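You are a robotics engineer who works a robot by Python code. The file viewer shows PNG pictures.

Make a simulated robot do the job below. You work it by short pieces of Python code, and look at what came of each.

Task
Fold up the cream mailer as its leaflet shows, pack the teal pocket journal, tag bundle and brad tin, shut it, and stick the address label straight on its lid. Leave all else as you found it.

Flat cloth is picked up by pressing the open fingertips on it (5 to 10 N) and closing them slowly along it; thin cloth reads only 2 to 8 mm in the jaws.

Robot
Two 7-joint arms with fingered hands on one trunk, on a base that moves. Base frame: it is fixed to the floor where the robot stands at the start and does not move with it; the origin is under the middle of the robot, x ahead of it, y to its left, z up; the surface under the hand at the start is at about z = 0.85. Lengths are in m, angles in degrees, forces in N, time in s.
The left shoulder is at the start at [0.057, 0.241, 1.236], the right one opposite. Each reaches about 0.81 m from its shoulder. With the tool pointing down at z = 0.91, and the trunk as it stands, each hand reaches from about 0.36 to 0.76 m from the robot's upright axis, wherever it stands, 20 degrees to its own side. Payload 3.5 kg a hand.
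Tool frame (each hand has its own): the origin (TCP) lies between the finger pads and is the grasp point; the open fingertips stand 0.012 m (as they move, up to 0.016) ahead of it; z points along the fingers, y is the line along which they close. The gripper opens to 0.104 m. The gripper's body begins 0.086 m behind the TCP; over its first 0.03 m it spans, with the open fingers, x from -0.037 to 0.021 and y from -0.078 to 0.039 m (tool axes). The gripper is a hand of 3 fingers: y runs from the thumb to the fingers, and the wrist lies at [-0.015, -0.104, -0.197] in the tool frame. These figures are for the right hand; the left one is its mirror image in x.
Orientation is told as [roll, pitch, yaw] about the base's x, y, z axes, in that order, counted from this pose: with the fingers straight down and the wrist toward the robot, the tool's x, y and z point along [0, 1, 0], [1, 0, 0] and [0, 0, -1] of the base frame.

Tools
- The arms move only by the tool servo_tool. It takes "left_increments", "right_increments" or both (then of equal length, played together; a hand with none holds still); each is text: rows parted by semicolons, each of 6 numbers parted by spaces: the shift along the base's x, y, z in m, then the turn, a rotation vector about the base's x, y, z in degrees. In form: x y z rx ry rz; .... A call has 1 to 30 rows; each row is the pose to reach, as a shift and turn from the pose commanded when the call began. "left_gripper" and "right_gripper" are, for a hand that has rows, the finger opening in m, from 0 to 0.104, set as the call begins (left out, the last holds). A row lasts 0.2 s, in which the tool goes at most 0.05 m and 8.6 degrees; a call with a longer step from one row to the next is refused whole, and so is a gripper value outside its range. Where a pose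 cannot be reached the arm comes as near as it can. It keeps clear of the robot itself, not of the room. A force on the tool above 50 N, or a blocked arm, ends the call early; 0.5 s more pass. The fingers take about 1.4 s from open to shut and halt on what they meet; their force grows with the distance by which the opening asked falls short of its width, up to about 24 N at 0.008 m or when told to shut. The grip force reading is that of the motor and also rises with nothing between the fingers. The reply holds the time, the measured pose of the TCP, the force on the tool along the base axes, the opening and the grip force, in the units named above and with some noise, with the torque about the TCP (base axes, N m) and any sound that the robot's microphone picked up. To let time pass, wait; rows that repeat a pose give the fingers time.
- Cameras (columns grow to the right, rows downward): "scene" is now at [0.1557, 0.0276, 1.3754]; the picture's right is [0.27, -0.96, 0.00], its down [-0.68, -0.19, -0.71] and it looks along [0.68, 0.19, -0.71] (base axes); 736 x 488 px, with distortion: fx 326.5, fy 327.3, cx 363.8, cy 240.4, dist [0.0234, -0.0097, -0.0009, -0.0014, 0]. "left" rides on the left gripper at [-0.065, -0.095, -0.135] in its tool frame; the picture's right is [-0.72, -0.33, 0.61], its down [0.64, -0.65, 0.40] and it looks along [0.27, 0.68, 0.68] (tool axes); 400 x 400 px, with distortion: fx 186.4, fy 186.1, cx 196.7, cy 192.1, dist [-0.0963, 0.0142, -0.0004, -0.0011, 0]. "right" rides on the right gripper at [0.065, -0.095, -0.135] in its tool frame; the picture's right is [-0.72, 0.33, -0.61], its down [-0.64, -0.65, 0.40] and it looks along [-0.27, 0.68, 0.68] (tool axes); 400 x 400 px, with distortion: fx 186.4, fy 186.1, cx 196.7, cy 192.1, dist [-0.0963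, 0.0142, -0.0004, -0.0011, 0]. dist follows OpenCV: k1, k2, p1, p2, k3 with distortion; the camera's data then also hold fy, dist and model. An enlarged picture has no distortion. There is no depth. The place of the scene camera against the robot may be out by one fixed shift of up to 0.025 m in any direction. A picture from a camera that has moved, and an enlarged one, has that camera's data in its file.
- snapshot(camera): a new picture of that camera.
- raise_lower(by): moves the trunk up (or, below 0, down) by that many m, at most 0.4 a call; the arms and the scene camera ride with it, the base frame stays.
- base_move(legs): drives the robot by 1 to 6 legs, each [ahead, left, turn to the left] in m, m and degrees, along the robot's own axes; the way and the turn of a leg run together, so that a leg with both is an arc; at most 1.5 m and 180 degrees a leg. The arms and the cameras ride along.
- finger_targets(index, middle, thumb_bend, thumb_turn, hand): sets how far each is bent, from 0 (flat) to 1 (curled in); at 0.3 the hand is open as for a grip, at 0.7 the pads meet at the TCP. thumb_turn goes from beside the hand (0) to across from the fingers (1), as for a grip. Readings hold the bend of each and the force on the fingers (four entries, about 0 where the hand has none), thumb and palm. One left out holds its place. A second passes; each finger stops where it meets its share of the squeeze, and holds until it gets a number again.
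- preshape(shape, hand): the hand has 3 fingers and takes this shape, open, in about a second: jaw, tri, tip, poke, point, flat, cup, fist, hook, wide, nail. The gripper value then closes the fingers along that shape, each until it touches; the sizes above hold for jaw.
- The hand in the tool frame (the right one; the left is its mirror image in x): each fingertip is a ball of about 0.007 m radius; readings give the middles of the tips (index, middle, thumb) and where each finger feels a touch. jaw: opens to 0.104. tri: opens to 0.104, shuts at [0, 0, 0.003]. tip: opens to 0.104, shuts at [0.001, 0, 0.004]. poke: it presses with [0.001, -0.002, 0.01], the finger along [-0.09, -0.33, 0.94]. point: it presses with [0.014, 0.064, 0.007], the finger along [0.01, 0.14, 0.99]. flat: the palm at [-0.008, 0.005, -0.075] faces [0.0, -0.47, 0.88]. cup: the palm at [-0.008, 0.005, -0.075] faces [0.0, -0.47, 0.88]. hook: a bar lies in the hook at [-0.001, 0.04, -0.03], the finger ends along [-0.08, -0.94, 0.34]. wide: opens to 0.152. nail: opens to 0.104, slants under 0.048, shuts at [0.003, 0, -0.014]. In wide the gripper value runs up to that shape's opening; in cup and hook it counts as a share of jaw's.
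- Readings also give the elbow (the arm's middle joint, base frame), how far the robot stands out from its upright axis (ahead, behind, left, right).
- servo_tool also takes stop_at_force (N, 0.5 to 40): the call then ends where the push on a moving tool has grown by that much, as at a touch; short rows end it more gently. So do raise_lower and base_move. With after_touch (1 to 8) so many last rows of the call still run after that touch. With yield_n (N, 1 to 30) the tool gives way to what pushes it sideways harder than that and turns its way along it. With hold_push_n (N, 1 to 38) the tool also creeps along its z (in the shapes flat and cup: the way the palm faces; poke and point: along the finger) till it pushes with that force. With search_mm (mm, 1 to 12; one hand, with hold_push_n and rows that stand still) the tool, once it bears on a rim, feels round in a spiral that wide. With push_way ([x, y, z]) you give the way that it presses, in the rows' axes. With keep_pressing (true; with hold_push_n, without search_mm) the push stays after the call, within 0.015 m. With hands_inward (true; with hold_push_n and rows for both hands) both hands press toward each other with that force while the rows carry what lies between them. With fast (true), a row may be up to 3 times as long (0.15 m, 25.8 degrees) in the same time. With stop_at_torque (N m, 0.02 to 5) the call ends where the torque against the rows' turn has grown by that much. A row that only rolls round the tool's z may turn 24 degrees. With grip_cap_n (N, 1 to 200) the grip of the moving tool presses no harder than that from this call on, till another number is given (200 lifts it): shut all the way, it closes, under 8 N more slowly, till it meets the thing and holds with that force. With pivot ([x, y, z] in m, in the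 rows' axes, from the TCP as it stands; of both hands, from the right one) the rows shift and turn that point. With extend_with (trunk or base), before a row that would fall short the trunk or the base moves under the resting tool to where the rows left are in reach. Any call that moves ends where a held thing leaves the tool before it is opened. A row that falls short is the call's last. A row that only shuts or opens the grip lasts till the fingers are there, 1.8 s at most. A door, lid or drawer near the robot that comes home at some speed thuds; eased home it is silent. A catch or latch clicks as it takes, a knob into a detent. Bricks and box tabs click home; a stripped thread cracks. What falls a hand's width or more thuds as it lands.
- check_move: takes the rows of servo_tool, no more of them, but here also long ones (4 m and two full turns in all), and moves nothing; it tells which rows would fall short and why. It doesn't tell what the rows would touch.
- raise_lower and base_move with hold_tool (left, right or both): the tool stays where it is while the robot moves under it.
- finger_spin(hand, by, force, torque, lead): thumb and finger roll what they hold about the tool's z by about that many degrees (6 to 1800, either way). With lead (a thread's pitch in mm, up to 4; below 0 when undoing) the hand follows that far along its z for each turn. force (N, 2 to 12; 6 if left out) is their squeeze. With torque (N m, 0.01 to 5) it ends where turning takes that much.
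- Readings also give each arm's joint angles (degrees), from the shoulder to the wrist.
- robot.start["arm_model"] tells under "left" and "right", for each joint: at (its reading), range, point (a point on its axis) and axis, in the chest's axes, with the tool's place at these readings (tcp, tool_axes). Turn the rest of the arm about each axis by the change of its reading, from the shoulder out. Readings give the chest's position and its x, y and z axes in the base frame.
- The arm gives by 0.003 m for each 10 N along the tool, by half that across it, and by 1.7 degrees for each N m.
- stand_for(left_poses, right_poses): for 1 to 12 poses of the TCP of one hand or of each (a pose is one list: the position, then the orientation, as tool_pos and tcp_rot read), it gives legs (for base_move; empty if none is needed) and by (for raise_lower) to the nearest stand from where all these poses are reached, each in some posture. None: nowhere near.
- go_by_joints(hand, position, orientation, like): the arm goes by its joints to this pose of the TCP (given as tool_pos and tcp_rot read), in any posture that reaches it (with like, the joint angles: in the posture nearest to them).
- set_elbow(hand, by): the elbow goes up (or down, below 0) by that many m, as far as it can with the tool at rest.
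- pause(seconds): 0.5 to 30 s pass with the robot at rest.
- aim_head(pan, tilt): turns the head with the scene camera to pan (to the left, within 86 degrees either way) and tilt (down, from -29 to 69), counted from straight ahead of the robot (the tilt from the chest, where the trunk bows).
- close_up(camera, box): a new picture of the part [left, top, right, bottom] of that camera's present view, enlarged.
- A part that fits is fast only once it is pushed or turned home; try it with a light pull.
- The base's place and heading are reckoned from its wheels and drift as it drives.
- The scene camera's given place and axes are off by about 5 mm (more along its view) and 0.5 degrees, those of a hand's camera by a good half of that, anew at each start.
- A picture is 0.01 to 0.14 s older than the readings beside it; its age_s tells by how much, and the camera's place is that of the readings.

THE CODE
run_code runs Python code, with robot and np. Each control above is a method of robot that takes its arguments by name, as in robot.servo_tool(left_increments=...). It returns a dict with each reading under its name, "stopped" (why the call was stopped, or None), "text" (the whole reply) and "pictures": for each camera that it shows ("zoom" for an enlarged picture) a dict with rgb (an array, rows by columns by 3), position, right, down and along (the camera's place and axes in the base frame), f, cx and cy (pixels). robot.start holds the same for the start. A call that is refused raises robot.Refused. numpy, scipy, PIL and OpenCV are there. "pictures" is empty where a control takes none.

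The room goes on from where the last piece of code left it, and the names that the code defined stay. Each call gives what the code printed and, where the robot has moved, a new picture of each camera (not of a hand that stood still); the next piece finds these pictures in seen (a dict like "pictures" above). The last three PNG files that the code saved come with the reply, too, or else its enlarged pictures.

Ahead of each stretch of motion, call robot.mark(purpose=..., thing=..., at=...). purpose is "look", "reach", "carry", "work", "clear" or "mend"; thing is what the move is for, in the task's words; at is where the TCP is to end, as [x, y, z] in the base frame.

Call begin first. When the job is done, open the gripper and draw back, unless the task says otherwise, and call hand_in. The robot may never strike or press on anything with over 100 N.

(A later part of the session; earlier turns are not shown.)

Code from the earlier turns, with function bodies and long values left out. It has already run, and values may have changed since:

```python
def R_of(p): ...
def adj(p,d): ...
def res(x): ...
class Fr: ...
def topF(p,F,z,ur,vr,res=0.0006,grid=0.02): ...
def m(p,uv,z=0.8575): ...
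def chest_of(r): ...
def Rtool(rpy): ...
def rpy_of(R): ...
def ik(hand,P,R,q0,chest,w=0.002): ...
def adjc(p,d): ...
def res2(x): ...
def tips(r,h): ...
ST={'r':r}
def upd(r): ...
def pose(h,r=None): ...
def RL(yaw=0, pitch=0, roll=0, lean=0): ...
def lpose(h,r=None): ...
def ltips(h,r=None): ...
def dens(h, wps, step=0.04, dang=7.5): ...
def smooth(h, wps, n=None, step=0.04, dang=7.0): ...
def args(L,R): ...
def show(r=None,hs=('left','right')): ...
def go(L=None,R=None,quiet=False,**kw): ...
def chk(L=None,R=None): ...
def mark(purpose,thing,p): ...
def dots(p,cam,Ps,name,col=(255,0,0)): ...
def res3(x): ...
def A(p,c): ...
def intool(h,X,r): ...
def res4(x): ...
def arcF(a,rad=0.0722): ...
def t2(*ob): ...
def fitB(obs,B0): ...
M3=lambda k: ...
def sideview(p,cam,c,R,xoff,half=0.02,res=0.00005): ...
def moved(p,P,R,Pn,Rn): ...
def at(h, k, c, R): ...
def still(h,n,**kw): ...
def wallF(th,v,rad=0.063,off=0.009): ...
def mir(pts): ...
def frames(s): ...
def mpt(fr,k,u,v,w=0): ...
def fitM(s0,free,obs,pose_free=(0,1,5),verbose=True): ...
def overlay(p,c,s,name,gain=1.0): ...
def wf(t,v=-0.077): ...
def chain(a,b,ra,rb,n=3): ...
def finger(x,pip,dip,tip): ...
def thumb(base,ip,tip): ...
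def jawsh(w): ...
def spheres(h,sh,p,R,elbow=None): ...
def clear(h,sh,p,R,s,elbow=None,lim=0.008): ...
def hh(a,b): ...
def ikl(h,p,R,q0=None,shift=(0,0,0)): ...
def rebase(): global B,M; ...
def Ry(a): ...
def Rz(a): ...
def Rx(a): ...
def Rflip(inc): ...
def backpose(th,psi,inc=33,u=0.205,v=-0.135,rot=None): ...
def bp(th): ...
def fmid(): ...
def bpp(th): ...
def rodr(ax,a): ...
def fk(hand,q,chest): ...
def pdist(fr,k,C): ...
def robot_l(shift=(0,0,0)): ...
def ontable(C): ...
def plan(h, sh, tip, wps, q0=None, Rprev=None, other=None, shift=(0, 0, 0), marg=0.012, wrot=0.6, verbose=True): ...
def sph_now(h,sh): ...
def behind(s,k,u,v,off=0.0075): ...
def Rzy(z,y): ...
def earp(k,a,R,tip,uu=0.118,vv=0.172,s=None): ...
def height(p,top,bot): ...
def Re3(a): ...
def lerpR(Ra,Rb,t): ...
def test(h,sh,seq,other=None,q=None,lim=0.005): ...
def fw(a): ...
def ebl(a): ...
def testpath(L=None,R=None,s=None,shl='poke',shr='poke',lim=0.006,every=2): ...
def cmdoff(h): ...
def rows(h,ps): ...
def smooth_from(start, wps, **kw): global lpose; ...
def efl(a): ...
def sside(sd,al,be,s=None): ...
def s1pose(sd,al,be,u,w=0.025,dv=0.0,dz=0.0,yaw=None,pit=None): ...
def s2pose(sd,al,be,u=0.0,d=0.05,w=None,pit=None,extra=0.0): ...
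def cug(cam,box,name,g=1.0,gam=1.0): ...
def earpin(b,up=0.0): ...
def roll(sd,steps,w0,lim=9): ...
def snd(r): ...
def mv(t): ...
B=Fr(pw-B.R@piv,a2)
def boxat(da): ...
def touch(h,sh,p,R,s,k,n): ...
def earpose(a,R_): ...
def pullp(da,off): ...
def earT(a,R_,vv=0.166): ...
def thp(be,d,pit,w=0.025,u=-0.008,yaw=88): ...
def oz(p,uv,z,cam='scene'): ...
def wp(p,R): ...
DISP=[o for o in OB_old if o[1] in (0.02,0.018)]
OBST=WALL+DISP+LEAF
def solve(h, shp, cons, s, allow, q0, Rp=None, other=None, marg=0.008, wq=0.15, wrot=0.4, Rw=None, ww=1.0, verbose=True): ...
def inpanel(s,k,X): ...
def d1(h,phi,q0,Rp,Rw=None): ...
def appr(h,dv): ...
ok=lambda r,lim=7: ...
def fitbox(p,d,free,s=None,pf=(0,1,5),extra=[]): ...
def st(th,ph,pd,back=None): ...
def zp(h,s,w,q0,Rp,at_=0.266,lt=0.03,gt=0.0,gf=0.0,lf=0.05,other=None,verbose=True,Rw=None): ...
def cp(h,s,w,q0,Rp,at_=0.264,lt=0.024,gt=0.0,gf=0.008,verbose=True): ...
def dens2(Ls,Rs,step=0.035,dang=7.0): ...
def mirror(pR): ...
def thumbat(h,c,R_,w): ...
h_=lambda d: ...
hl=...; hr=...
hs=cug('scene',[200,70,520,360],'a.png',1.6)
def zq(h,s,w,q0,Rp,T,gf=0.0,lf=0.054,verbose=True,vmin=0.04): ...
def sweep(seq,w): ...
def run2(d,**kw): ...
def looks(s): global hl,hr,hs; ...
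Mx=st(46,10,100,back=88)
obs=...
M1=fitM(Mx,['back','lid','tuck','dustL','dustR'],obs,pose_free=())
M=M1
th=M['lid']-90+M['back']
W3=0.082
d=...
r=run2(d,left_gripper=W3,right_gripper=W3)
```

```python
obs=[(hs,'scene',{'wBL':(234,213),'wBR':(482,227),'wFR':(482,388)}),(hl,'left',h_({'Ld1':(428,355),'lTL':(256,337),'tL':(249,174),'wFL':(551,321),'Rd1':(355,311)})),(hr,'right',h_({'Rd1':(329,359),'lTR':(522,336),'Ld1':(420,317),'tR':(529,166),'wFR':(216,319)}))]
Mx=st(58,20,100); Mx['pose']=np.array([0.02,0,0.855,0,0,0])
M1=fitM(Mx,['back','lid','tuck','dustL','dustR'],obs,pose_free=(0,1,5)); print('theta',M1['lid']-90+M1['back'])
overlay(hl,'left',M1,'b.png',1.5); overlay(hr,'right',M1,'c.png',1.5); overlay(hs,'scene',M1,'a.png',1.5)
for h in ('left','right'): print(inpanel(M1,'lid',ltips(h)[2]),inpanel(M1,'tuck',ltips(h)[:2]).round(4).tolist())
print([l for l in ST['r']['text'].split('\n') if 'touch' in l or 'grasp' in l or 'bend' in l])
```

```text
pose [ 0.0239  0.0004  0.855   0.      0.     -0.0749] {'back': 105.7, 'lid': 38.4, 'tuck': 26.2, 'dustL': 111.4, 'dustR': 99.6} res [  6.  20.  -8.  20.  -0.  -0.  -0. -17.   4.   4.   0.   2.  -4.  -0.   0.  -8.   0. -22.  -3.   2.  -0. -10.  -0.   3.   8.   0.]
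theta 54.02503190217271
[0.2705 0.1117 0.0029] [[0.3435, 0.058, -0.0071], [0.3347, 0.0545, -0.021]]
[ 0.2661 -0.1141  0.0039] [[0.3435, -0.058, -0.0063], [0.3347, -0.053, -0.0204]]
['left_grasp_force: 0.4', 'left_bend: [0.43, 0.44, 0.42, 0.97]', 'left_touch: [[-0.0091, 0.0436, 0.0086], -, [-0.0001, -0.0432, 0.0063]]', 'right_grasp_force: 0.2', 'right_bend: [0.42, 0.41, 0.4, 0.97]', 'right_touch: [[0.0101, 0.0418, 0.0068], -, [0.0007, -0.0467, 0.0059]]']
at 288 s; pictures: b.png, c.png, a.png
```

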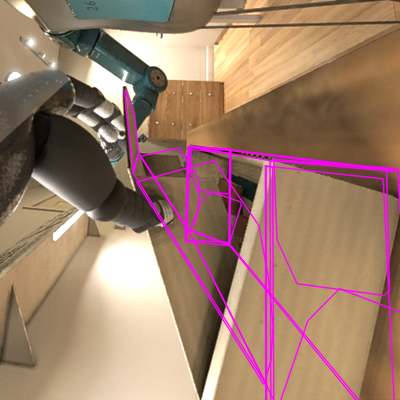

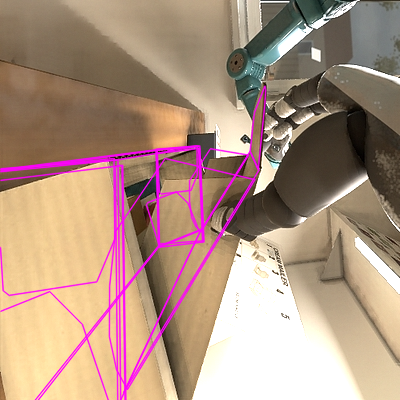

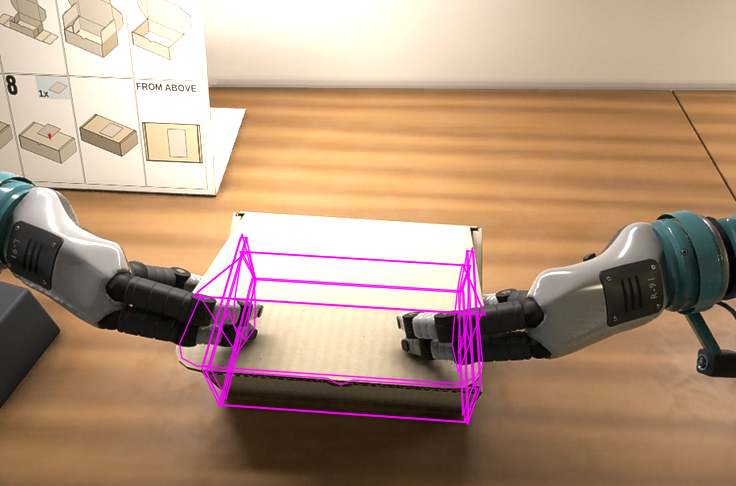

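```python
Mx=st(48,20,100); Mx['pose']=np.array([0.02,0,0.872,0,-12,0])
M1=fitM(Mx,['back','lid','tuck','dustL','dustR'],obs,pose_free=(0,1,2,4,5)); print('theta rel',M1['lid']-90+M1['back'])
overlay(hl,'left',M1,'b.png',1.5); overlay(hr,'right',M1,'c.png',1.5); overlay(hs,'scene',M1,'a.png',1.5)
for h in ('left','right'): print(inpanel(M1,'lid',ltips(h)[2]),inpanel(M1,'tuck',ltips(h)[:2]).round(4).tolist())
print('front bottom',mpt(frames(M1),'base',-0.08,0,-0.002),'back bottom',mpt(frames(M1),'base',0.08,0,-0.002))
```

```text
pose [  0.0384  -0.001    0.872    0.     -13.209   -0.0598] {'back': 89.4, 'lid': 55.9, 'tuck': 13.6, 'dustL': 107.7, 'dustR': 97.4} res [ 0.  0. -1.  1.  1.  1. -0.  1.  2.  0.  0. -0. -0.  0. -1.  1.  0.  0.  1. -1.  1. -2.  0. -1.  0.  1.]
theta rel 55.24188771706414
[0.2698 0.113  0.0127] [[0.3409, 0.0594, -0.0063], [0.3317, 0.0558, -0.02]]
[ 0.2658 -0.1127  0.0149] [[0.3409, -0.0566, -0.0055], [0.3318, -0.0516, -0.0193]]
front bottom [-0.039  -0.0009  0.8517] back bottom [ 0.1167 -0.0011  0.8883]
at 288 s; pictures: b.png, c.png, a.png
```

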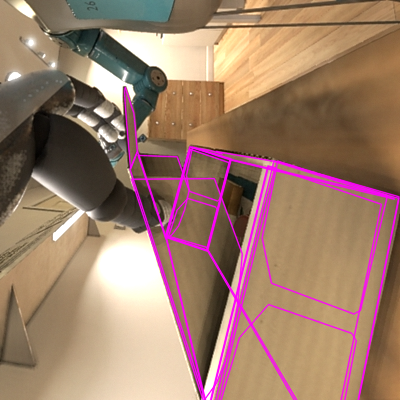

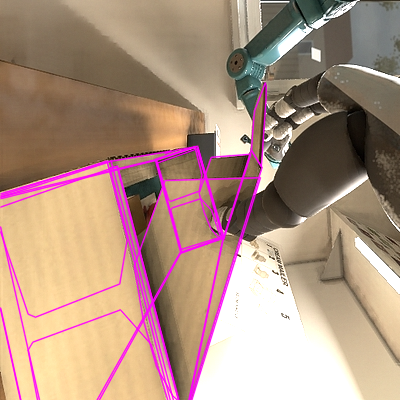

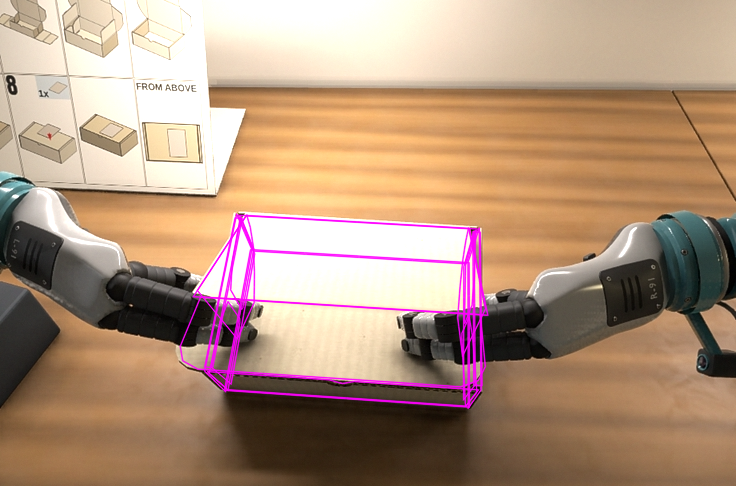

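```python
Mt=dict(M1); e0=mpt(frames(Mt),'base',-0.08,0,-0.002)
def tilt(ps,th,ph):
    s=dict(Mt,lid=th+90-Mt['back'],tuck=ph); s['pose']=np.array([0,-0.001,0,0,-ps,0.0])
    e=mpt(frames(s),'base',-0.08,0,-0.002); s['pose'][[0,2]]=np.array([e0[0],e0[2]+0.0013*(1-ps/13.2)])-e[[0,2]]; return s
T=np.array([0.2678,0.111,0.0135])
q=np.array(ST['r']['right_joint angles']); R_=lpose('right')[1]; Rs=[]
for ps,th_,ph,lf in ((10,53.5,12.5,0.040),(6.5,51.5,11.5,0.044),(3,49.5,10,0.048),(0.8,48,9,0.051),(0,47,7,0.053)):
    p,R_,q=zq('right',tilt(ps,th_,ph),0.079,q,R_,T,gf=-0.002,lf=lf); Rs.append((p,R_))
d=dens2([mirror(x) for x in Rs],Rs,step=0.012,dang=5)
mark('mend','cream mailer',Rs[-1][0])
r=run2(d); looks(tilt(0,47,7)); snd(r)
```

```text
r [-0.035 -0.088  1.018] [-51. -32. 138.] [  23   29  -18  109  111  -74 -104] con [-0.   0.   0.  -0.1  0.   0.  -0. ] {'tuck': (-2, 5), 'dustR': (2, 17)} 
r [-0.024 -0.091  1.023] [-53. -38. 141.] [  25   27  -16  102  116  -78 -107] con [-0.   0.   0.  -0.1  0.   0.  -0. ] {'tuck': (-2, 5), 'dustR': (2, 17)} 
r [-0.012 -0.096  1.028] [-56. -44. 146.] [  26   23  -14   94  122  -83 -109] con [-0.   0.   0.  -0.1  0.   0.  -0. ] {'tuck': (-2, 5), 'dustR': (2, 17)} 
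r [-0.004 -0.1    1.031] [-62. -50. 151.] [  27   20  -12   87  125  -87 -112] con [-0.   0.   0.  -0.1  0.   0.  -0. ] {'tuck': (-2, 5), 'dustR': (2, 17)} 
r [ 0.001 -0.102  1.034] [-63. -53. 152.] [  28   19  -11   84  127  -89 -111] con [-0.   0.   0.1 -0.   0.   0.  -0.2] {'tuck': (-2, 5), 'dustR': (2, 17)} 
9 every row is in reach
t 290.6 stopped None []
  left [-0.0007  0.1012  1.034 ] rpy [  63.1  -52.6 -152.2] F [-2.1  3.   0.8] w 0.0783 ff [0.8, 0.1, 0.0, 0.0, 3.7, 0.1] q [  40.   25.  -22.   66.  138. -100. -118.]
  right [ 0.001  -0.103   1.0331] rpy [-63.1 -52.3 152.6] F [ 0.6 -3.9  0.1] w 0.0788 ff [0.9, 0.1, 0.0, 0.0, 3.8, 0.0] q [  29.   21.  -14.   83.  130.  -87. -114.]
[0.2669 0.1145 0.0153] [[0.359, 0.085, -0.0073], [0.3523, 0.0834, -0.0225]]
[ 0.2673 -0.1133  0.0155] [[0.3544, -0.0858, -0.0063], [0.3489, -0.0846, -0.0223]]
[]
at 291 s; pictures: scene, right, left, a.png, b.png, c.png
```

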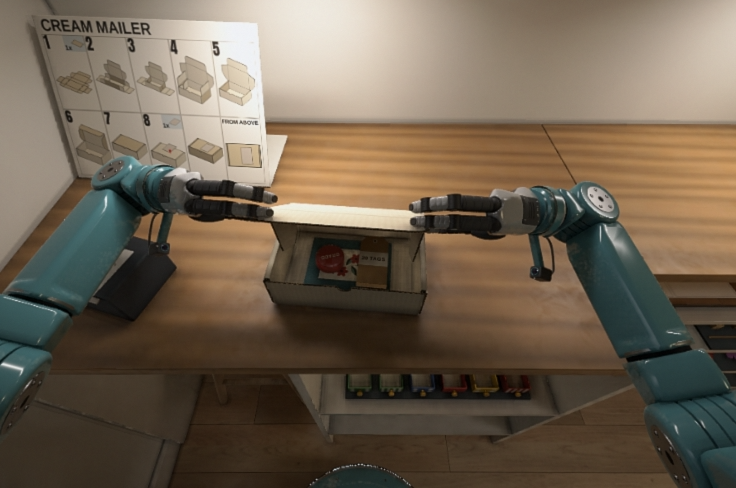

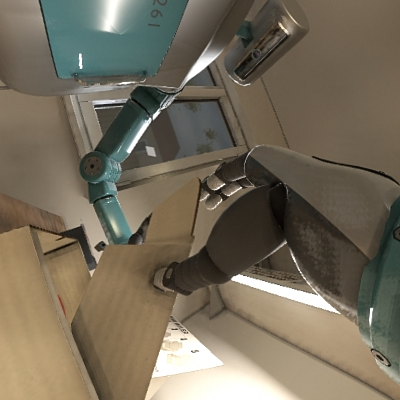

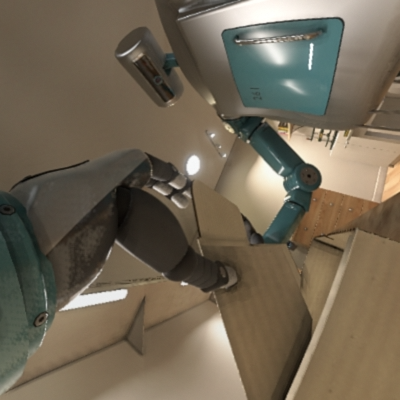

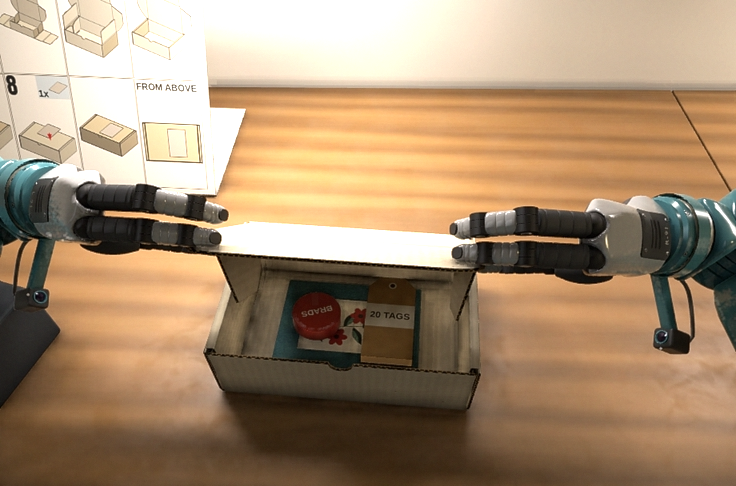

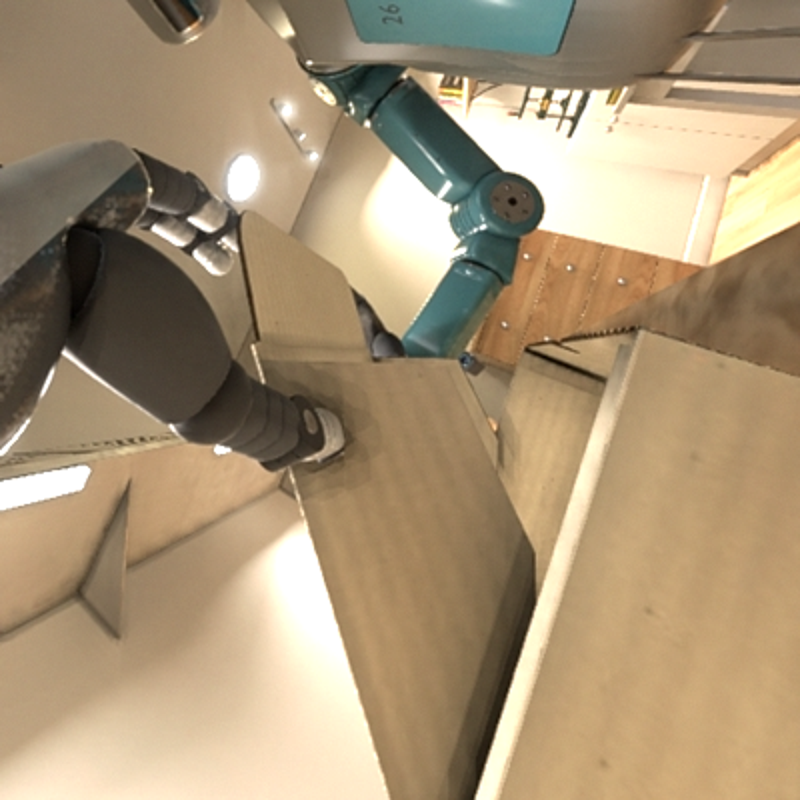

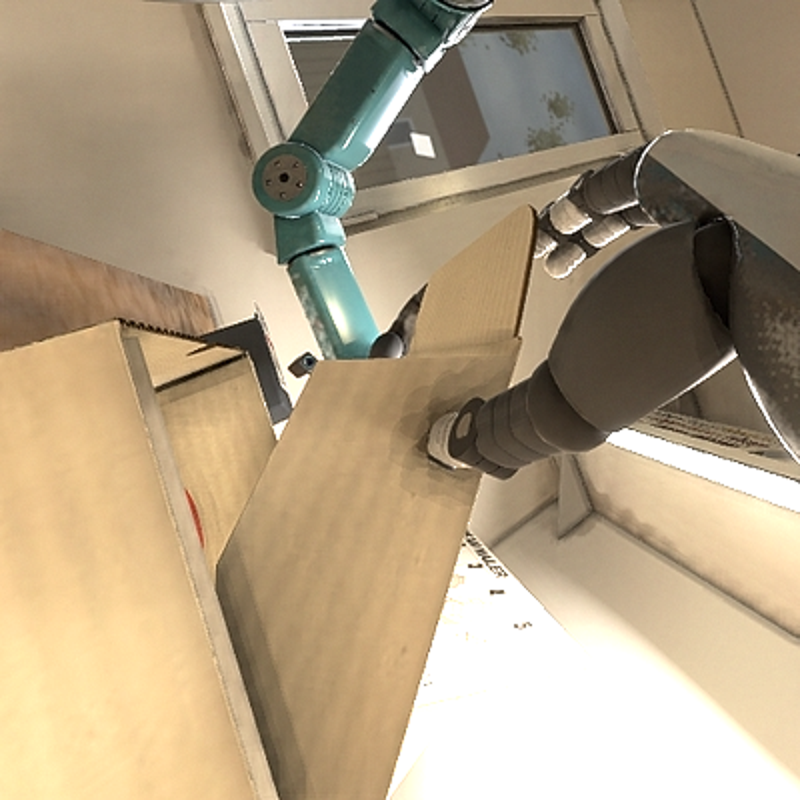

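```python
obs=[(hs,'scene',{'wFL':(204,350),'wFR':(480,372),'nL':(328,363),'nR':(353,365)}),(hl,'left',h_({'Ld1':(449,360),'lTL':(255,344),'tL':(250,211),'wFL':(645,328)})),(hr,'right',h_({'Rd1':(316,361),'lTR':(521,338),'tR':(528,206),'wFR':(114,319)}))]
Mx=tilt(0,47,7)
Ma=fitM(Mx,['back','lid','tuck','dustL','dustR'],obs,pose_free=(0,1,2,4,5))
M1=fitM(Mx,['back','lid','tuck','dustL','dustR'],obs,pose_free=(0,1,5)); print('theta rel',M1['lid']-90+M1['back'])
M=M1; rebase(); overlay(hl,'left',M,'b.png',1.5)
for h in ('left','right'): print(inpanel(M,'lid',ltips(h)[2]),inpanel(M,'tuck',ltips(h)[:2]).round(4).tolist())
print('journal',oz(hs,(290,281),0.869),oz(hs,(421,290),0.869),'tags',oz(hs,(361,357),0.881),'tin',oz(hs,(316,313),0.886))
ob=(B.l(np.array([o[0] for o in DISP])),np.array([o[1] for o in DISP])); print(hh(sph_now('left',jawsh(0.08)),ob),robot_l((0,0,0)))
cug('scene',[20,190,200,340],'a.png',1.5)
```

```text
pose [ 0.0399  0.0001  0.8537  0.     -0.1156 -0.4676] {'back': 88.7, 'lid': 48.1, 'tuck': 6.4, 'dustL': 94.9, 'dustR': 92.0} res [ 0.  3.  0.  1.  1. -1.  1. -1.  0.  2.  1.  0. -1.  1.  1. -1.  4. -2. -1. -1. -1. -0.  4.  1.]
pose [ 0.0396  0.0004  0.855   0.      0.     -0.3881] {'back': 88.0, 'lid': 49.5, 'tuck': 5.9, 'dustL': 94.0, 'dustR': 91.3} res [-0.  2.  0. -0.  0. -1.  0. -2.  0.  2.  0. -0. -1.  0. -2. -2.  4. -1. -1. -1. -1. -0.  8. -0.]
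theta rel 47.46834015314304
[0.268  0.113  0.0151] [[0.3598, 0.0831, -0.0074], [0.3532, 0.0816, -0.0227]]
[ 0.2671 -0.1148  0.0143] [[0.3542, -0.0877, -0.0072], [0.3489, -0.0864, -0.0232]]
journal [0.0504 0.0731 0.869 ] [ 0.05   -0.0718  0.869 ] tags [-0.0466 -0.0145  0.881 ] tin [-0.0018  0.0356  0.886 ]
(38, (24, 12)) [-0.4776 -0.0583  0.    ]
at 291 s; pictures: b.png, a.png
```

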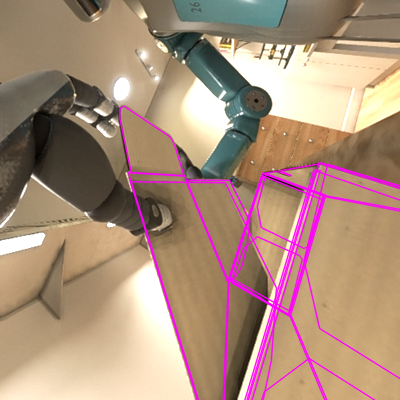

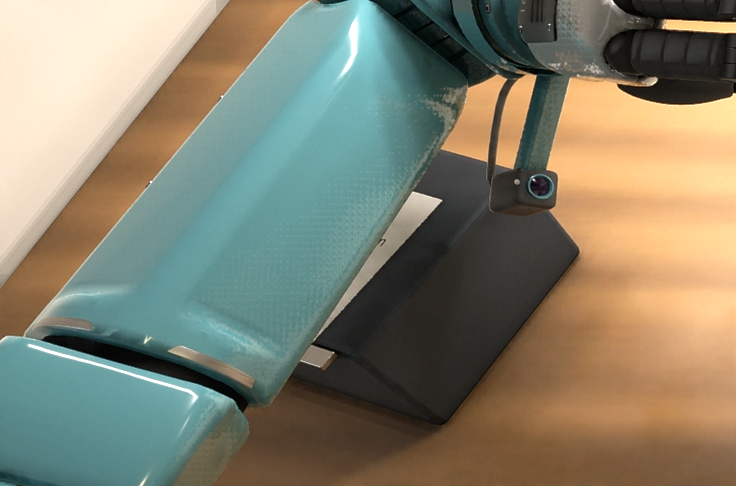

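```python
th=M['lid']-90+M['back']; W4=0.074
def gate(d,w,lim=15):
    ql=np.array(ST['r']['left_joint angles']); qr=np.array(ST['r']['right_joint angles']); ob=(B.l(np.array([o[0] for o in OBST])),np.array([o[1] for o in OBST])); m1=m2=m3=999
    for a,b in zip(d['L'],d['R']):
        ql,e1,_,el=ikl('left',*a,ql); qr,e2,_,er=ikl('right',*b,qr); Sl=spheres('left',jawsh(w),*a,el); Sr=spheres('right',jawsh(w),*b,er)
        m1=min(m1,hh(Sl,ob)[0]); m2=min(m2,hh(Sl,Sr)[0]); m3=min(m3,min((S[0][:,2]-S[1]).min() for S in (Sl,Sr))*1000-850)
    print('obst',m1,'hands',m2,'table',round(m3),np.round(ql),np.round(qr)); return min(m1,m2,m3)>=lim
T=np.array([0.2865,0.1125,0.012])
rel=sweep([(th,6,dict(T=np.array([0.268,0.122,0.015]),lf=0.052,gf=-0.002)),(th,6,dict(T=np.array([0.2865,0.1225,0.012]),lf=0.06,gf=-0.002)),(th,6,dict(T=np.array([0.2865,0.1225,0.012]),lf=0.06,gf=-0.002))],W4); gate(rel,W4)
fold=sweep([(th,6,dict(lf=0.06,gf=-0.002)),(th,18,dict(lf=0.059,gf=-0.003)),(th,32,dict(lf=0.056,gf=-0.004)),(th,50,dict(lf=0.055,gf=-0.004)),(th,70,dict(lf=0.053,gf=-0.004)),(th+2,88,dict(lf=0.05,gf=-0.004,vmin=0.02)),(th+7,103,dict(lf=0.045,gf=-0.004,vmin=0.02)),(71,103,dict(lf=0.034,gf=-0.004,vmin=0.02))],W4); gate(fold,W4)
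```

```text
r [-0.037 -0.106  1.031] [-53. -52. 139.] [  25   22  -10   92  123  -82 -105] con [-0.3  0.2  0.4  0.1  0.3  0.  -1.2] {'tuck': (-2, 5)} 
r [-0.049 -0.105  1.043] [-52. -48. 138.] [  23   22   -9   99  119  -80 -101] con [ 0.   0.  -0.  -0.1  0.   0.   0. ] {'tuck': (-2, 5)} 
r [-0.049 -0.105  1.043] [-52. -48. 138.] [  23   22   -8   99  119  -80 -101] con [-0.   0.   0.  -0.1  0.   0.  -0. ] {'tuck': (-2, 5)} 
obst 39 hands 147 table 79 [  34.   28.  -15.   82.  130.  -92. -108.] [  23.   22.   -8.   99.  119.  -80. -101.]
r [-0.049 -0.095  1.043] [-51. -48. 138.] [  24   23  -12   99  120  -78 -101] con [ 0.  -0.  -0.  -0.1  0.   0.   0. ] {'lid': (5, 17), 'tuck': (-2, 5), 'dustR': (2, 17)} 
r [-0.053 -0.092  1.038] [-52. -39. 138.] [  25   25  -13  104  114  -77 -102] con [ 0.   0.  -0.  -0.1  0.   0.   0. ] {'lid': (5, 17), 'tuck': (-3, 5), 'dustR': (2, 17)} 
r [-0.055 -0.086  1.031] [-50. -28. 134.] [ 25  28 -16 111 104 -73 -99] con [ 0.  -0.  -0.  -0.1  0.   0.   0. ] {'lid': (5, 17), 'tuck': (-4, 5), 'dustR': (2, 17)} 
r [-0.056 -0.082  1.022] [-50. -16. 131.] [ 26  30 -19 119  92 -71 -95] con [ 0.  -0.  -0.  -0.1  0.   0.   0. ] {'lid': (5, 17), 'tuck': (-4, 5), 'dustR': (2, 17)} 
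r [-0.053 -0.077  1.013] [-49.  -4. 125.] [ 28  30 -24 127  73 -71 -84] con [ 0.  -0.  -0.  -0.1  0.   0.   0. ] {'lid': (5, 17), 'tuck': (-4, 5), 'dustR': (2, 17)} 
r [-0.052 -0.074  1.003] [-58.   4. 117.] [ 20  28 -27 134  52 -66 -83] con [ 0.   0.  -0.  -0.1  0.   0.   0. ] {'lid': (5, 17), 'tuck': (-4, 5), 'dustR': (2, 17)} 
r [-0.056 -0.074  0.984] [-47.  17. 115.] [ 32  25 -40 134  41 -84 -69] con [ 0.  -0.  -0.  -0.1  0.   0.  -0. ] {'lid': (3, 16), 'tuck': (-4, 11), 'dustR': (2, 17)} 
r [-0.066 -0.072  0.949] [-52.  14. 109.] [ 21  27 -42 135  27 -71 -68] con [-0.  -0.1 -0.  -0.1  0.   0.  -0.2] {'front': (-2, 5), 'lid': (2, 16), 'tuck': (-4, 11), 'dustR': (2, 16)} 
obst 50 hands 29 table 75 [ 36.  51. -52. 132.  49. -50. -71.] [ 44.  41. -67. 135.  25. -60. -44.]
at 291 s; pictures: none, as the robot has not moved
```

```python
pr,Rr=lpose('right')
q=np.array(ST['r']['right_joint angles']); Rs=[(pr+[0,-0.006,0],Rr)]
p,R_,q=zq('right',st(th,6,100),W4,q,Rr,np.array([0.277,0.1235,0.0135]),lf=0.056,gf=-0.002); Rs.append((p,R_))
p,R_,q=zq('right',st(th,6,100),W4,q,R_,np.array([0.2865,0.123,0.012]),lf=0.06,gf=-0.002); Rs.append((p,R_))
d=dens2([mirror(x) for x in Rs],Rs,step=0.015,dang=6)
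r=run2(d,left_gripper=W4,right_gripper=W4); looks(st(th,6,100))
```

```text
r [-0.043 -0.107  1.037] [-52. -50. 138.] [  24   23  -10   95  122  -80 -103] con [-0.2  0.1  0.2  0.   0.2  0.  -0.7] {'tuck': (-2, 5)} 
r [-0.049 -0.106  1.043] [-52. -48. 138.] [  23   23   -9   99  119  -80 -101] con [-0.   0.  -0.  -0.1  0.   0.  -0. ] {'tuck': (-2, 5)} 
4 every row is in reach
t 292.2 stopped stopped in row 4 (left hand): the held thing left the tool; the commanded pose is now the measured one []
  left [-0.0501  0.1046  1.0417] rpy [  52.1  -48.2 -138.2] F [-0.9  0.2  0. ] w 0.0702 ff [0.2, 0.0, 0.0, 0.0, 0.0, 0.0] q [  36.   32.  -20.   82.  135.  -89. -111.]
  right [-0.0496 -0.1054  1.044 ] rpy [-52.  -48.3 138.3] F [ 0.3 -0.  -0.4] w 0.0734 ff [0.3, 0.0, 0.0, 0.1, 0.1, 0.0] q [  24.   26.  -13.   99.  123.  -76. -103.]
[0.286  0.1226 0.0144] [[0.3646, 0.0817, -0.0062], [0.3583, 0.0805, -0.0213]]
[ 0.2876 -0.1226  0.012 ] [[0.3667, -0.0822, -0.0086], [0.3596, -0.0809, -0.0241]]
at 292 s; pictures: scene, right, left, a.png, b.png, c.png
```

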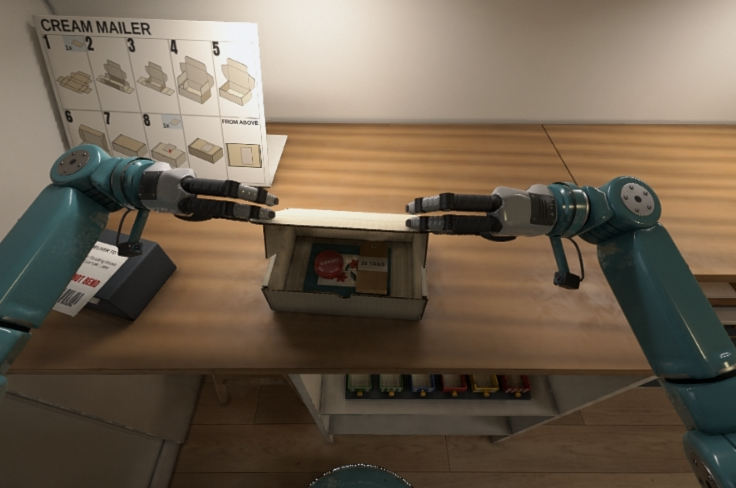

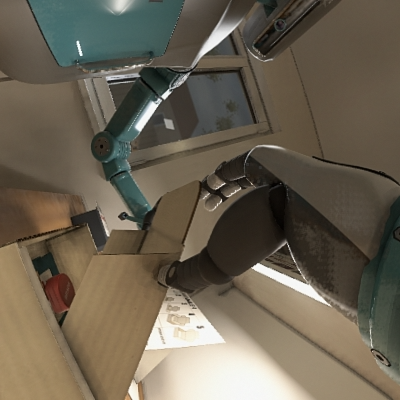

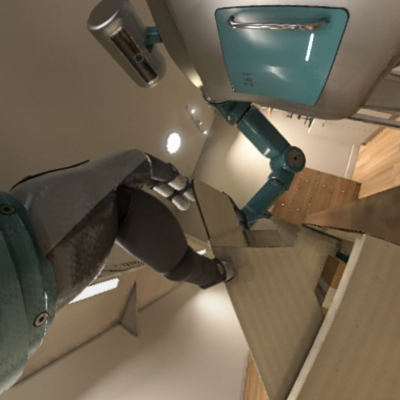

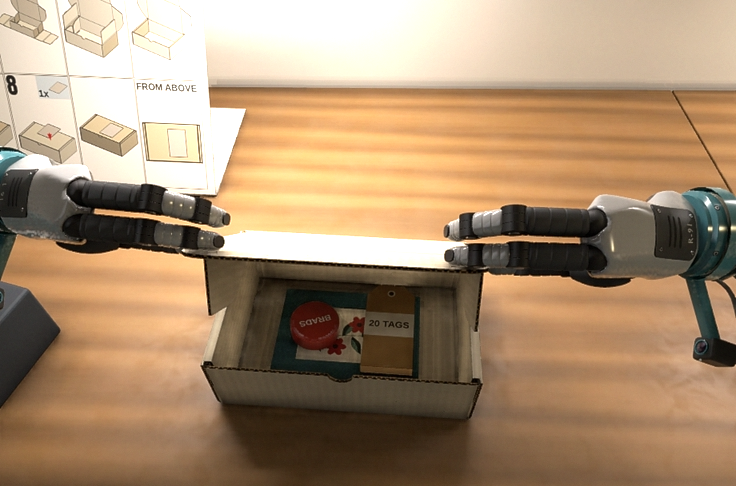

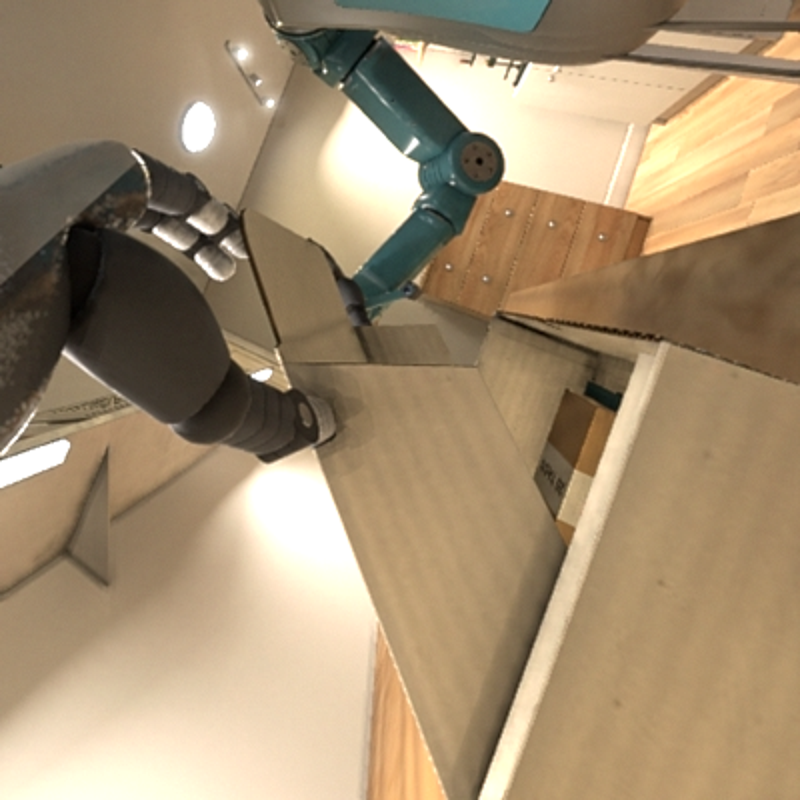

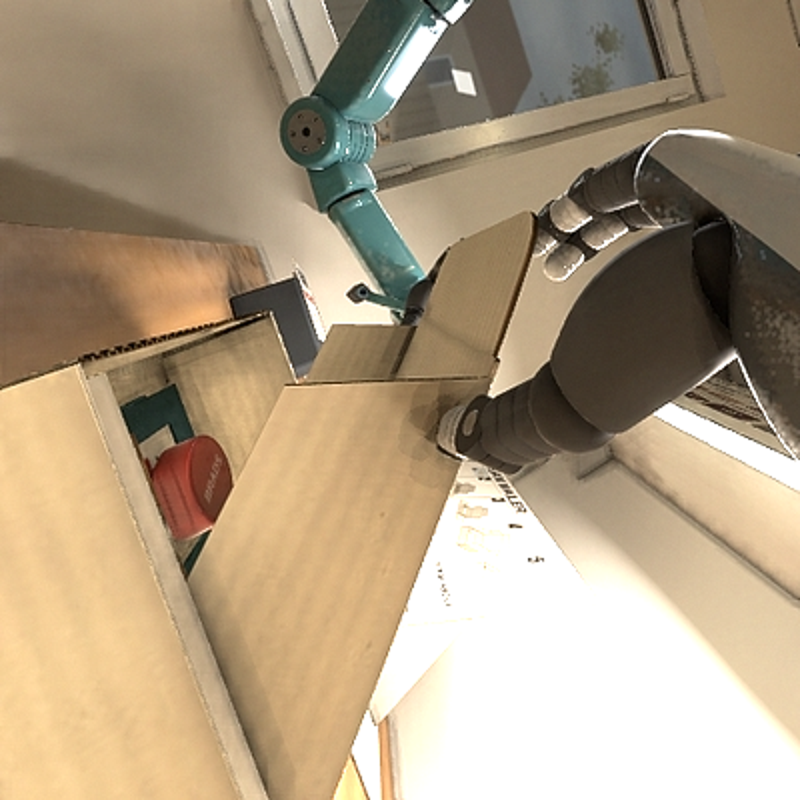

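```python
obs=[(hs,'scene',{'wFL':(200,365),'wFR':(482,383),'nL':(326,376),'nR':(352,378)}),(hl,'left',h_({'Ld1':(477,366),'lTL':(277,347),'tL':(246,210),'wFL':(668,341),'Rd1':(435,325)})),(hr,'right',h_({'Rd1':(285,386),'lTR':(499,359),'tR':(531,212),'wFR':(78,363),'Ld1':(333,325)}))]
M1=fitM(st(44,3,88),['back','lid','tuck','dustL','dustR'],obs,pose_free=(0,1,5)); print('theta rel',M1['lid']-90+M1['back'])
M=M1; rebase(); overlay(hl,'left',M,'b.png',1.5); overlay(hr,'right',M,'c.png',1.5)
for h in ('left','right'): print(inpanel(M,'lid',ltips(h)[2]),inpanel(M,'tuck',ltips(h)[:2]).round(4).tolist())
```

```text
pose [-0.0122  0.001   0.855   0.      0.      1.092 ] {'back': 88.1, 'lid': 49.3, 'tuck': 0.0, 'dustL': 88.1, 'dustR': 86.1} res [-0.  2. -0. -1.  1. -2.  1. -2. -2.  1.  1. -0. -2.  0. -6. -2. -1.  1.  1.  0. -4. -1. -1. -1.  3. -1. -1. -2.]
theta rel 47.33289353872255
[0.2753 0.1219 0.0048] [[0.3547, 0.082, -0.0089], [0.35, 0.0804, -0.0245]]
[ 0.2803 -0.1233  0.0056] [[0.3592, -0.0819, -0.0088], [0.3539, -0.0809, -0.0251]]
at 292 s; pictures: b.png, c.png
```

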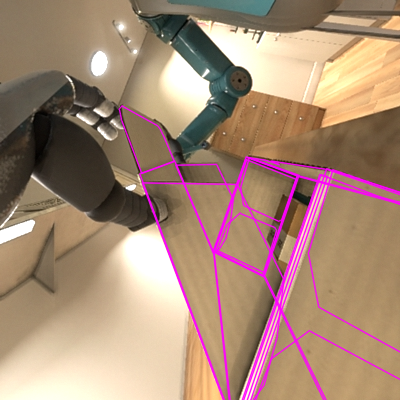

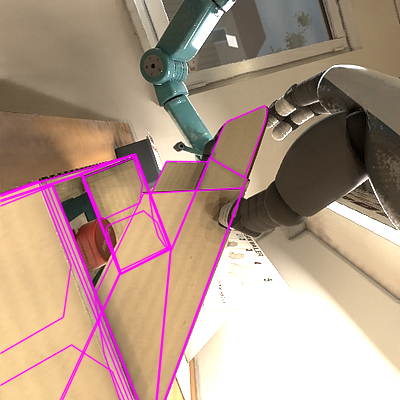

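```python
th=M['lid']-90+M['back']; T=np.array([0.2865,0.1125,0.011])
d=sweep([(th,0,dict(T=np.array([0.2865,0.123,0.011]),lf=0.06,gf=0.001)),(th,0,dict(T=np.array([0.2865,0.1175,0.011]),lf=0.06,gf=0.001)),(th,0,dict(lf=0.06,gf=0.0)),(th,0,dict(lf=0.06,gf=0.0)),(th,10,dict(lf=0.059,gf=-0.002)),(th,20,dict(lf=0.058,gf=-0.003)),(th,30,dict(lf=0.056,gf=-0.004))],W4)
mark('work','cream mailer',d['R'][-1][0])
if gate(d,W4): r=run2(d); looks(st(th,30,100)); snd(r)
```

```text
r [-0.045 -0.107  1.046] [-50. -53. 135.] [ 21  23  -9 100 122 -77 -99] con [-0.   0.   0.   0.   0.   0.  -0.1] {'tuck': (1, 5)} 
r [-0.045 -0.102  1.046] [-52. -54. 136.] [ 20  20  -7 100 120 -79 -99] con [-0.  0.  0.  0.  0.  0. -0.] {'lid': (6, 17), 'tuck': (1, 5), 'dustR': (5, 17)} 
r [-0.045 -0.097  1.046] [-52. -53. 136.] [ 20  19  -6 100 119 -79 -99] con [-0.  0.  0. -0.  0.  0. -0.] {'lid': (4, 17), 'tuck': (0, 5), 'dustR': (2, 17)} 
r [-0.045 -0.097  1.046] [-53. -53. 136.] [ 20  18  -6 101 118 -79 -99] con [-0.  0.  0.  0.  0.  0. -0.] {'lid': (4, 17), 'tuck': (0, 5), 'dustR': (2, 17)} 
r [-0.05  -0.094  1.042] [-54. -44. 137.] [  20   20   -7  104  114  -79 -101] con [-0.   0.  -0.  -0.1  0.   0.   0. ] {'lid': (4, 17), 'tuck': (-2, 5), 'dustR': (2, 17)} 
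r [-0.053 -0.091  1.037] [-54. -36. 137.] [  21   22   -9  108  110  -78 -102] con [ 0.   0.  -0.  -0.1  0.   0.   0. ] {'lid': (4, 17), 'tuck': (-3, 5), 'dustR': (2, 17)} 
r [-0.054 -0.087  1.032] [-54. -29. 135.] [  21   25  -12  113  103  -75 -101] con [ 0.  -0.  -0.  -0.1  0.   0.   0. ] {'lid': (4, 17), 'tuck': (-4, 5), 'dustR': (2, 17)} 
obst 49 hands 94 table 68 [  28.   34.  -15.  102.  118.  -81. -111.] [  22.   29.  -15.  113.  106.  -71. -103.]
10 every row is in reach
t 294.7 stopped None []
  left [-0.0536  0.0897  1.0308] rpy [  53.4  -28.9 -134.4] F [-0.7  5.6 -1.2] w 0.0738 ff [2.6, 0.1, 0.1, 0.0, 4.4, 0.0] q [  29.   37.  -18.  102.  121.  -78. -113.]
  right [-0.0542 -0.0882  1.0318] rpy [-53.7 -29.  134.3] F [-0.7 -4.6 -0.2] w 0.074 ff [1.9, 0.1, 0.0, 0.0, 5.2, 0.1] q [  22.   30.  -16.  113.  108.  -69. -103.]
[0.2836 0.1175 0.0137] [[0.3591, 0.0597, -0.0047], [0.3502, 0.0573, -0.0183]]
[ 0.2851 -0.1144  0.0123] [[0.3596, -0.0585, -0.005], [0.351, -0.0552, -0.0199]]
[]
at 295 s; pictures: scene, right, left, a.png, b.png, c.png
```

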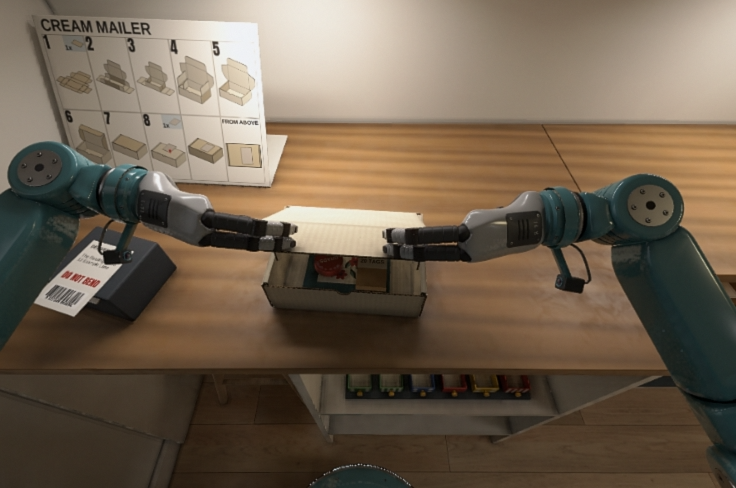

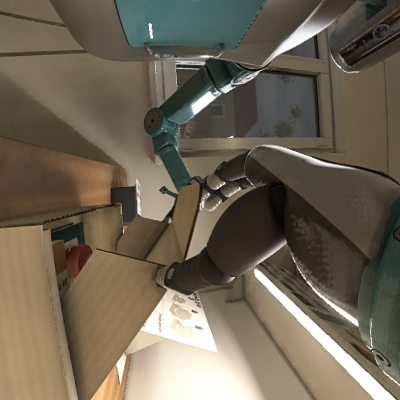

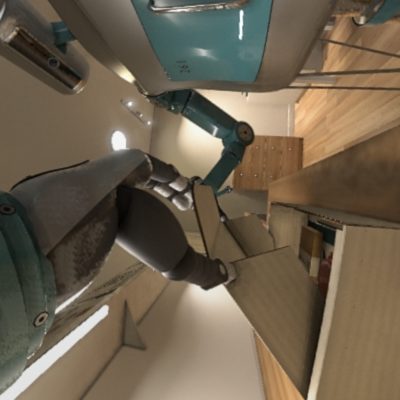

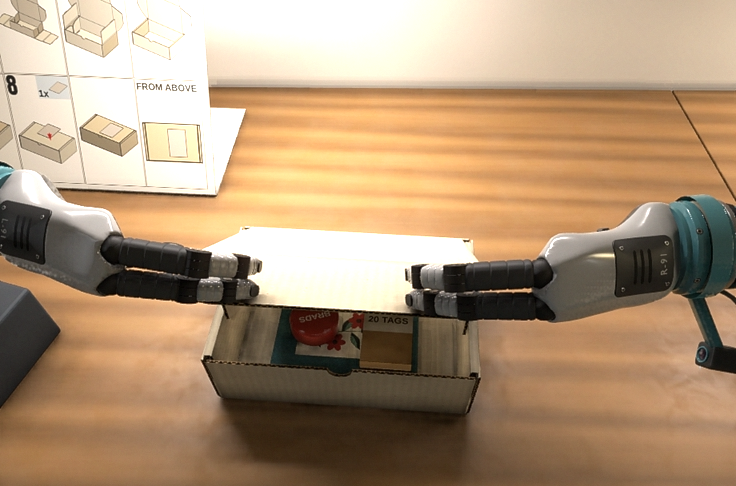

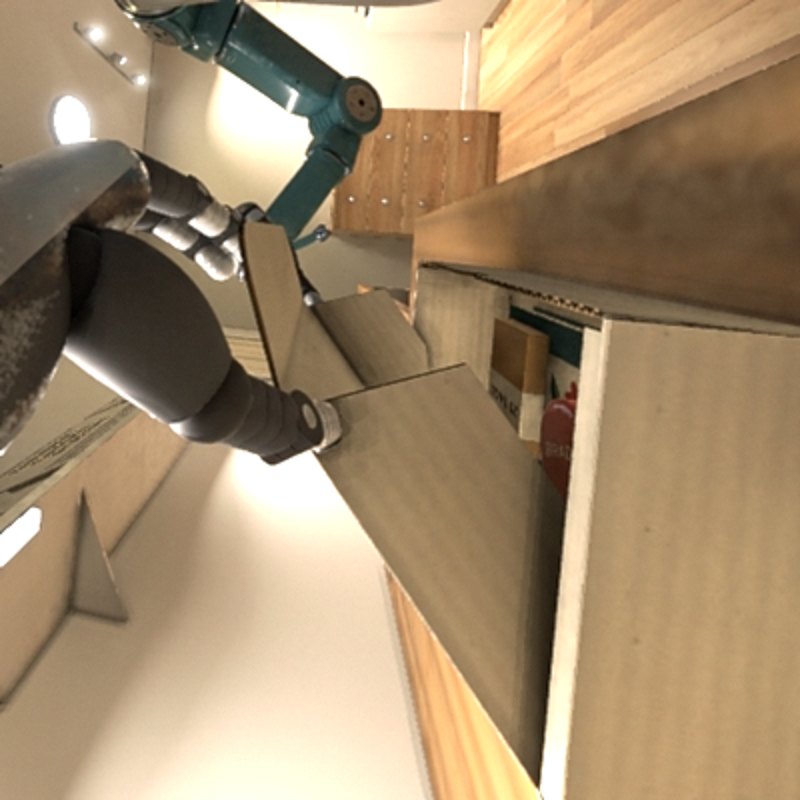

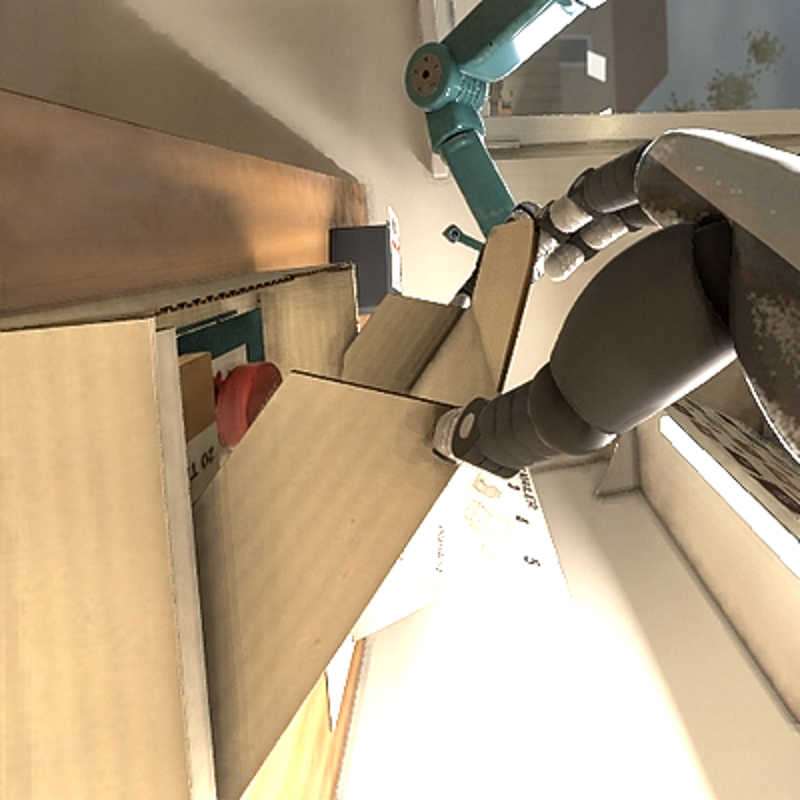

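```python
obs=[(hs,'scene',{'wFL':(201,360),'wFR':(480,378),'nL':(326,372),'nR':(352,374)}),(hl,'left',h_({'Ld1':(464,365),'Rd1':(384,290),'wFL':(611,317),'tL':(250,222)})),(hr,'right',h_({'Rd1':(293,372),'tR':(527,220),'wFR':(152,318),'Ld1':(390,294)}))]
Ma=fitM(st(49,25,100),['back','lid','tuck','dustL','dustR'],obs,pose_free=(0,1,2,4,5)); print('theta rel',Ma['lid']-90+Ma['back'])
for h in ('left','right'): print(inpanel(Ma,'lid',ltips(h)[2]),inpanel(Ma,'tuck',ltips(h)[:2]).round(4).tolist())
overlay(hl,'left',Ma,'b.png',1.5); overlay(hr,'right',Ma,'c.png',1.5)
```

```text
pose [0.0062 0.0015 0.8533 0.     0.3106 0.2468] {'back': 88.8, 'lid': 51.9, 'tuck': 22.1, 'dustL': 101.6, 'dustR': 91.9} res [-0.  1. -0. -2.  1. -4. -0. -4. -0.  0. -1.  1.  0. -0. -1.  2. -0. -0. -1. -1. -1. -1. -1. -3.]
theta rel 50.6716576783847
[0.2895 0.1161 0.0083] [[0.3618, 0.0586, -0.008], [0.3541, 0.0561, -0.0222]]
[ 0.2917 -0.1159  0.0075] [[0.3628, -0.0597, -0.0081], [0.3555, -0.0564, -0.0236]]
at 295 s; pictures: b.png, c.png
```

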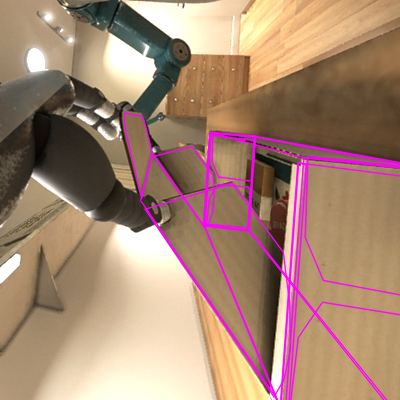

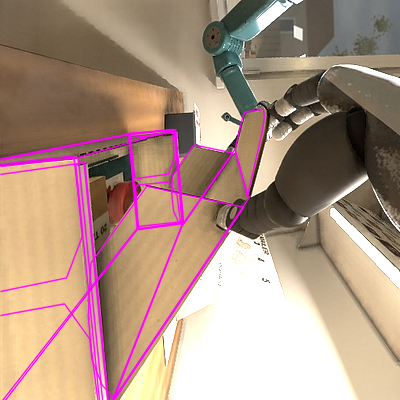

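```python
lastL,lastR=[(B.w(x[0]),B.R@x[1]) for x in (d['L'][-1],d['R'][-1])]
M=Ma; M['pose'][2]=0.8538; M['pose'][4]=0; rebase(); th=M['lid']-90+M['back']
def cmdT(last,h,w,s):
    C,_=spheres(h,jawsh(w),B.l(last[0]),B.R.T@last[1]); return inpanel(s,'lid',C[17]),inpanel(s,'tuck',C[5])
print(cmdT(lastL,'left',W4,M),cmdT(lastR,'right',W4,M))
T=(cmdT(lastL,'left',W4,M)[0]*[1,1,1]+cmdT(lastR,'right',W4,M)[0]*[1,-1,1])/2; T[1]=0.110; print(T)
d=sweep([(th,24,dict(lf=0.057,gf=-0.006)),(th,38,dict(lf=0.056,gf=-0.006)),(th,52,dict(lf=0.055,gf=-0.006)),(th,66,dict(lf=0.054,gf=-0.006,vmin=0.02))],W4)
if gate(d,W4): r=run2(d); looks(st(th,66,100)); snd(r)
```

```text
(array([0.2914, 0.1111, 0.0052]), array([ 0.3628,  0.0566, -0.0091])) (array([ 0.2922, -0.1139,  0.0059]), array([ 0.3632, -0.0589, -0.009 ]))
[0.2918 0.11   0.0056]
r [-0.061 -0.082  1.029] [-41. -23. 133.] [ 34  31 -24 111 103 -75 -91] con [-0.1 -0.1 -0.1 -0.2  0.   0.  -0. ] {'lid': (-2, 17), 'tuck': (-5, 5), 'dustR': (-3, 17)} 
r [-0.062 -0.08   1.022] [-41. -14. 132.] [ 35  33 -28 117  95 -74 -88] con [-0.1 -0.1 -0.1 -0.2  0.   0.   0. ] {'lid': (-2, 17), 'tuck': (-6, 5), 'dustR': (-3, 17)} 
r [-0.062 -0.078  1.016] [-43.  -6. 130.] [ 36  34 -31 123  84 -72 -84] con [-0.1 -0.1 -0.1 -0.2  0.   0.   0. ] {'lid': (-2, 17), 'tuck': (-6, 5), 'dustR': (-3, 17)} 
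r [-0.06  -0.076  1.009] [-48.   2. 126.] [ 33  35 -33 129  71 -69 -81] con [-0.1 -0.1 -0.1 -0.2  0.   0.   0. ] {'lid': (-2, 17), 'tuck': (-6, 5), 'dustR': (-3, 17)} 
obst 99 hands 52 table 110 [ 40.  50. -38. 123.  93. -61. -97.] [ 45.  45. -48. 129.  75. -56. -77.]
8 every row is in reach
t 296.8 stopped None []
  left [-0.0603  0.0782  1.0095] rpy [  48.1    2.1 -125.7] F [-0.6 10.5 -0.9] w 0.0736 ff [1.4, 0.0, 0.1, 0.0, 10.5, 0.0] q [ 34.  44. -29. 123.  90. -68. -98.]
  right [-0.0592 -0.0783  1.0097] rpy [-48.    2.3 125.7] F [ -1.  -11.7   1.5] w 0.0741 ff [3.0, 0.1, 0.0, 0.0, 10.2, 0.0] q [ 33.  35. -32. 128.  71. -70. -81.]
[0.2913 0.1155 0.0062] [[0.3598, 0.0434, -0.0022], [0.3449, 0.0362, -0.0103]]
[ 0.2908 -0.1144  0.0054] [[0.3573, -0.0437, -0.0027], [0.3438, -0.0355, -0.01]]
[]
at 297 s; pictures: scene, right, left, a.png, b.png, c.png
```

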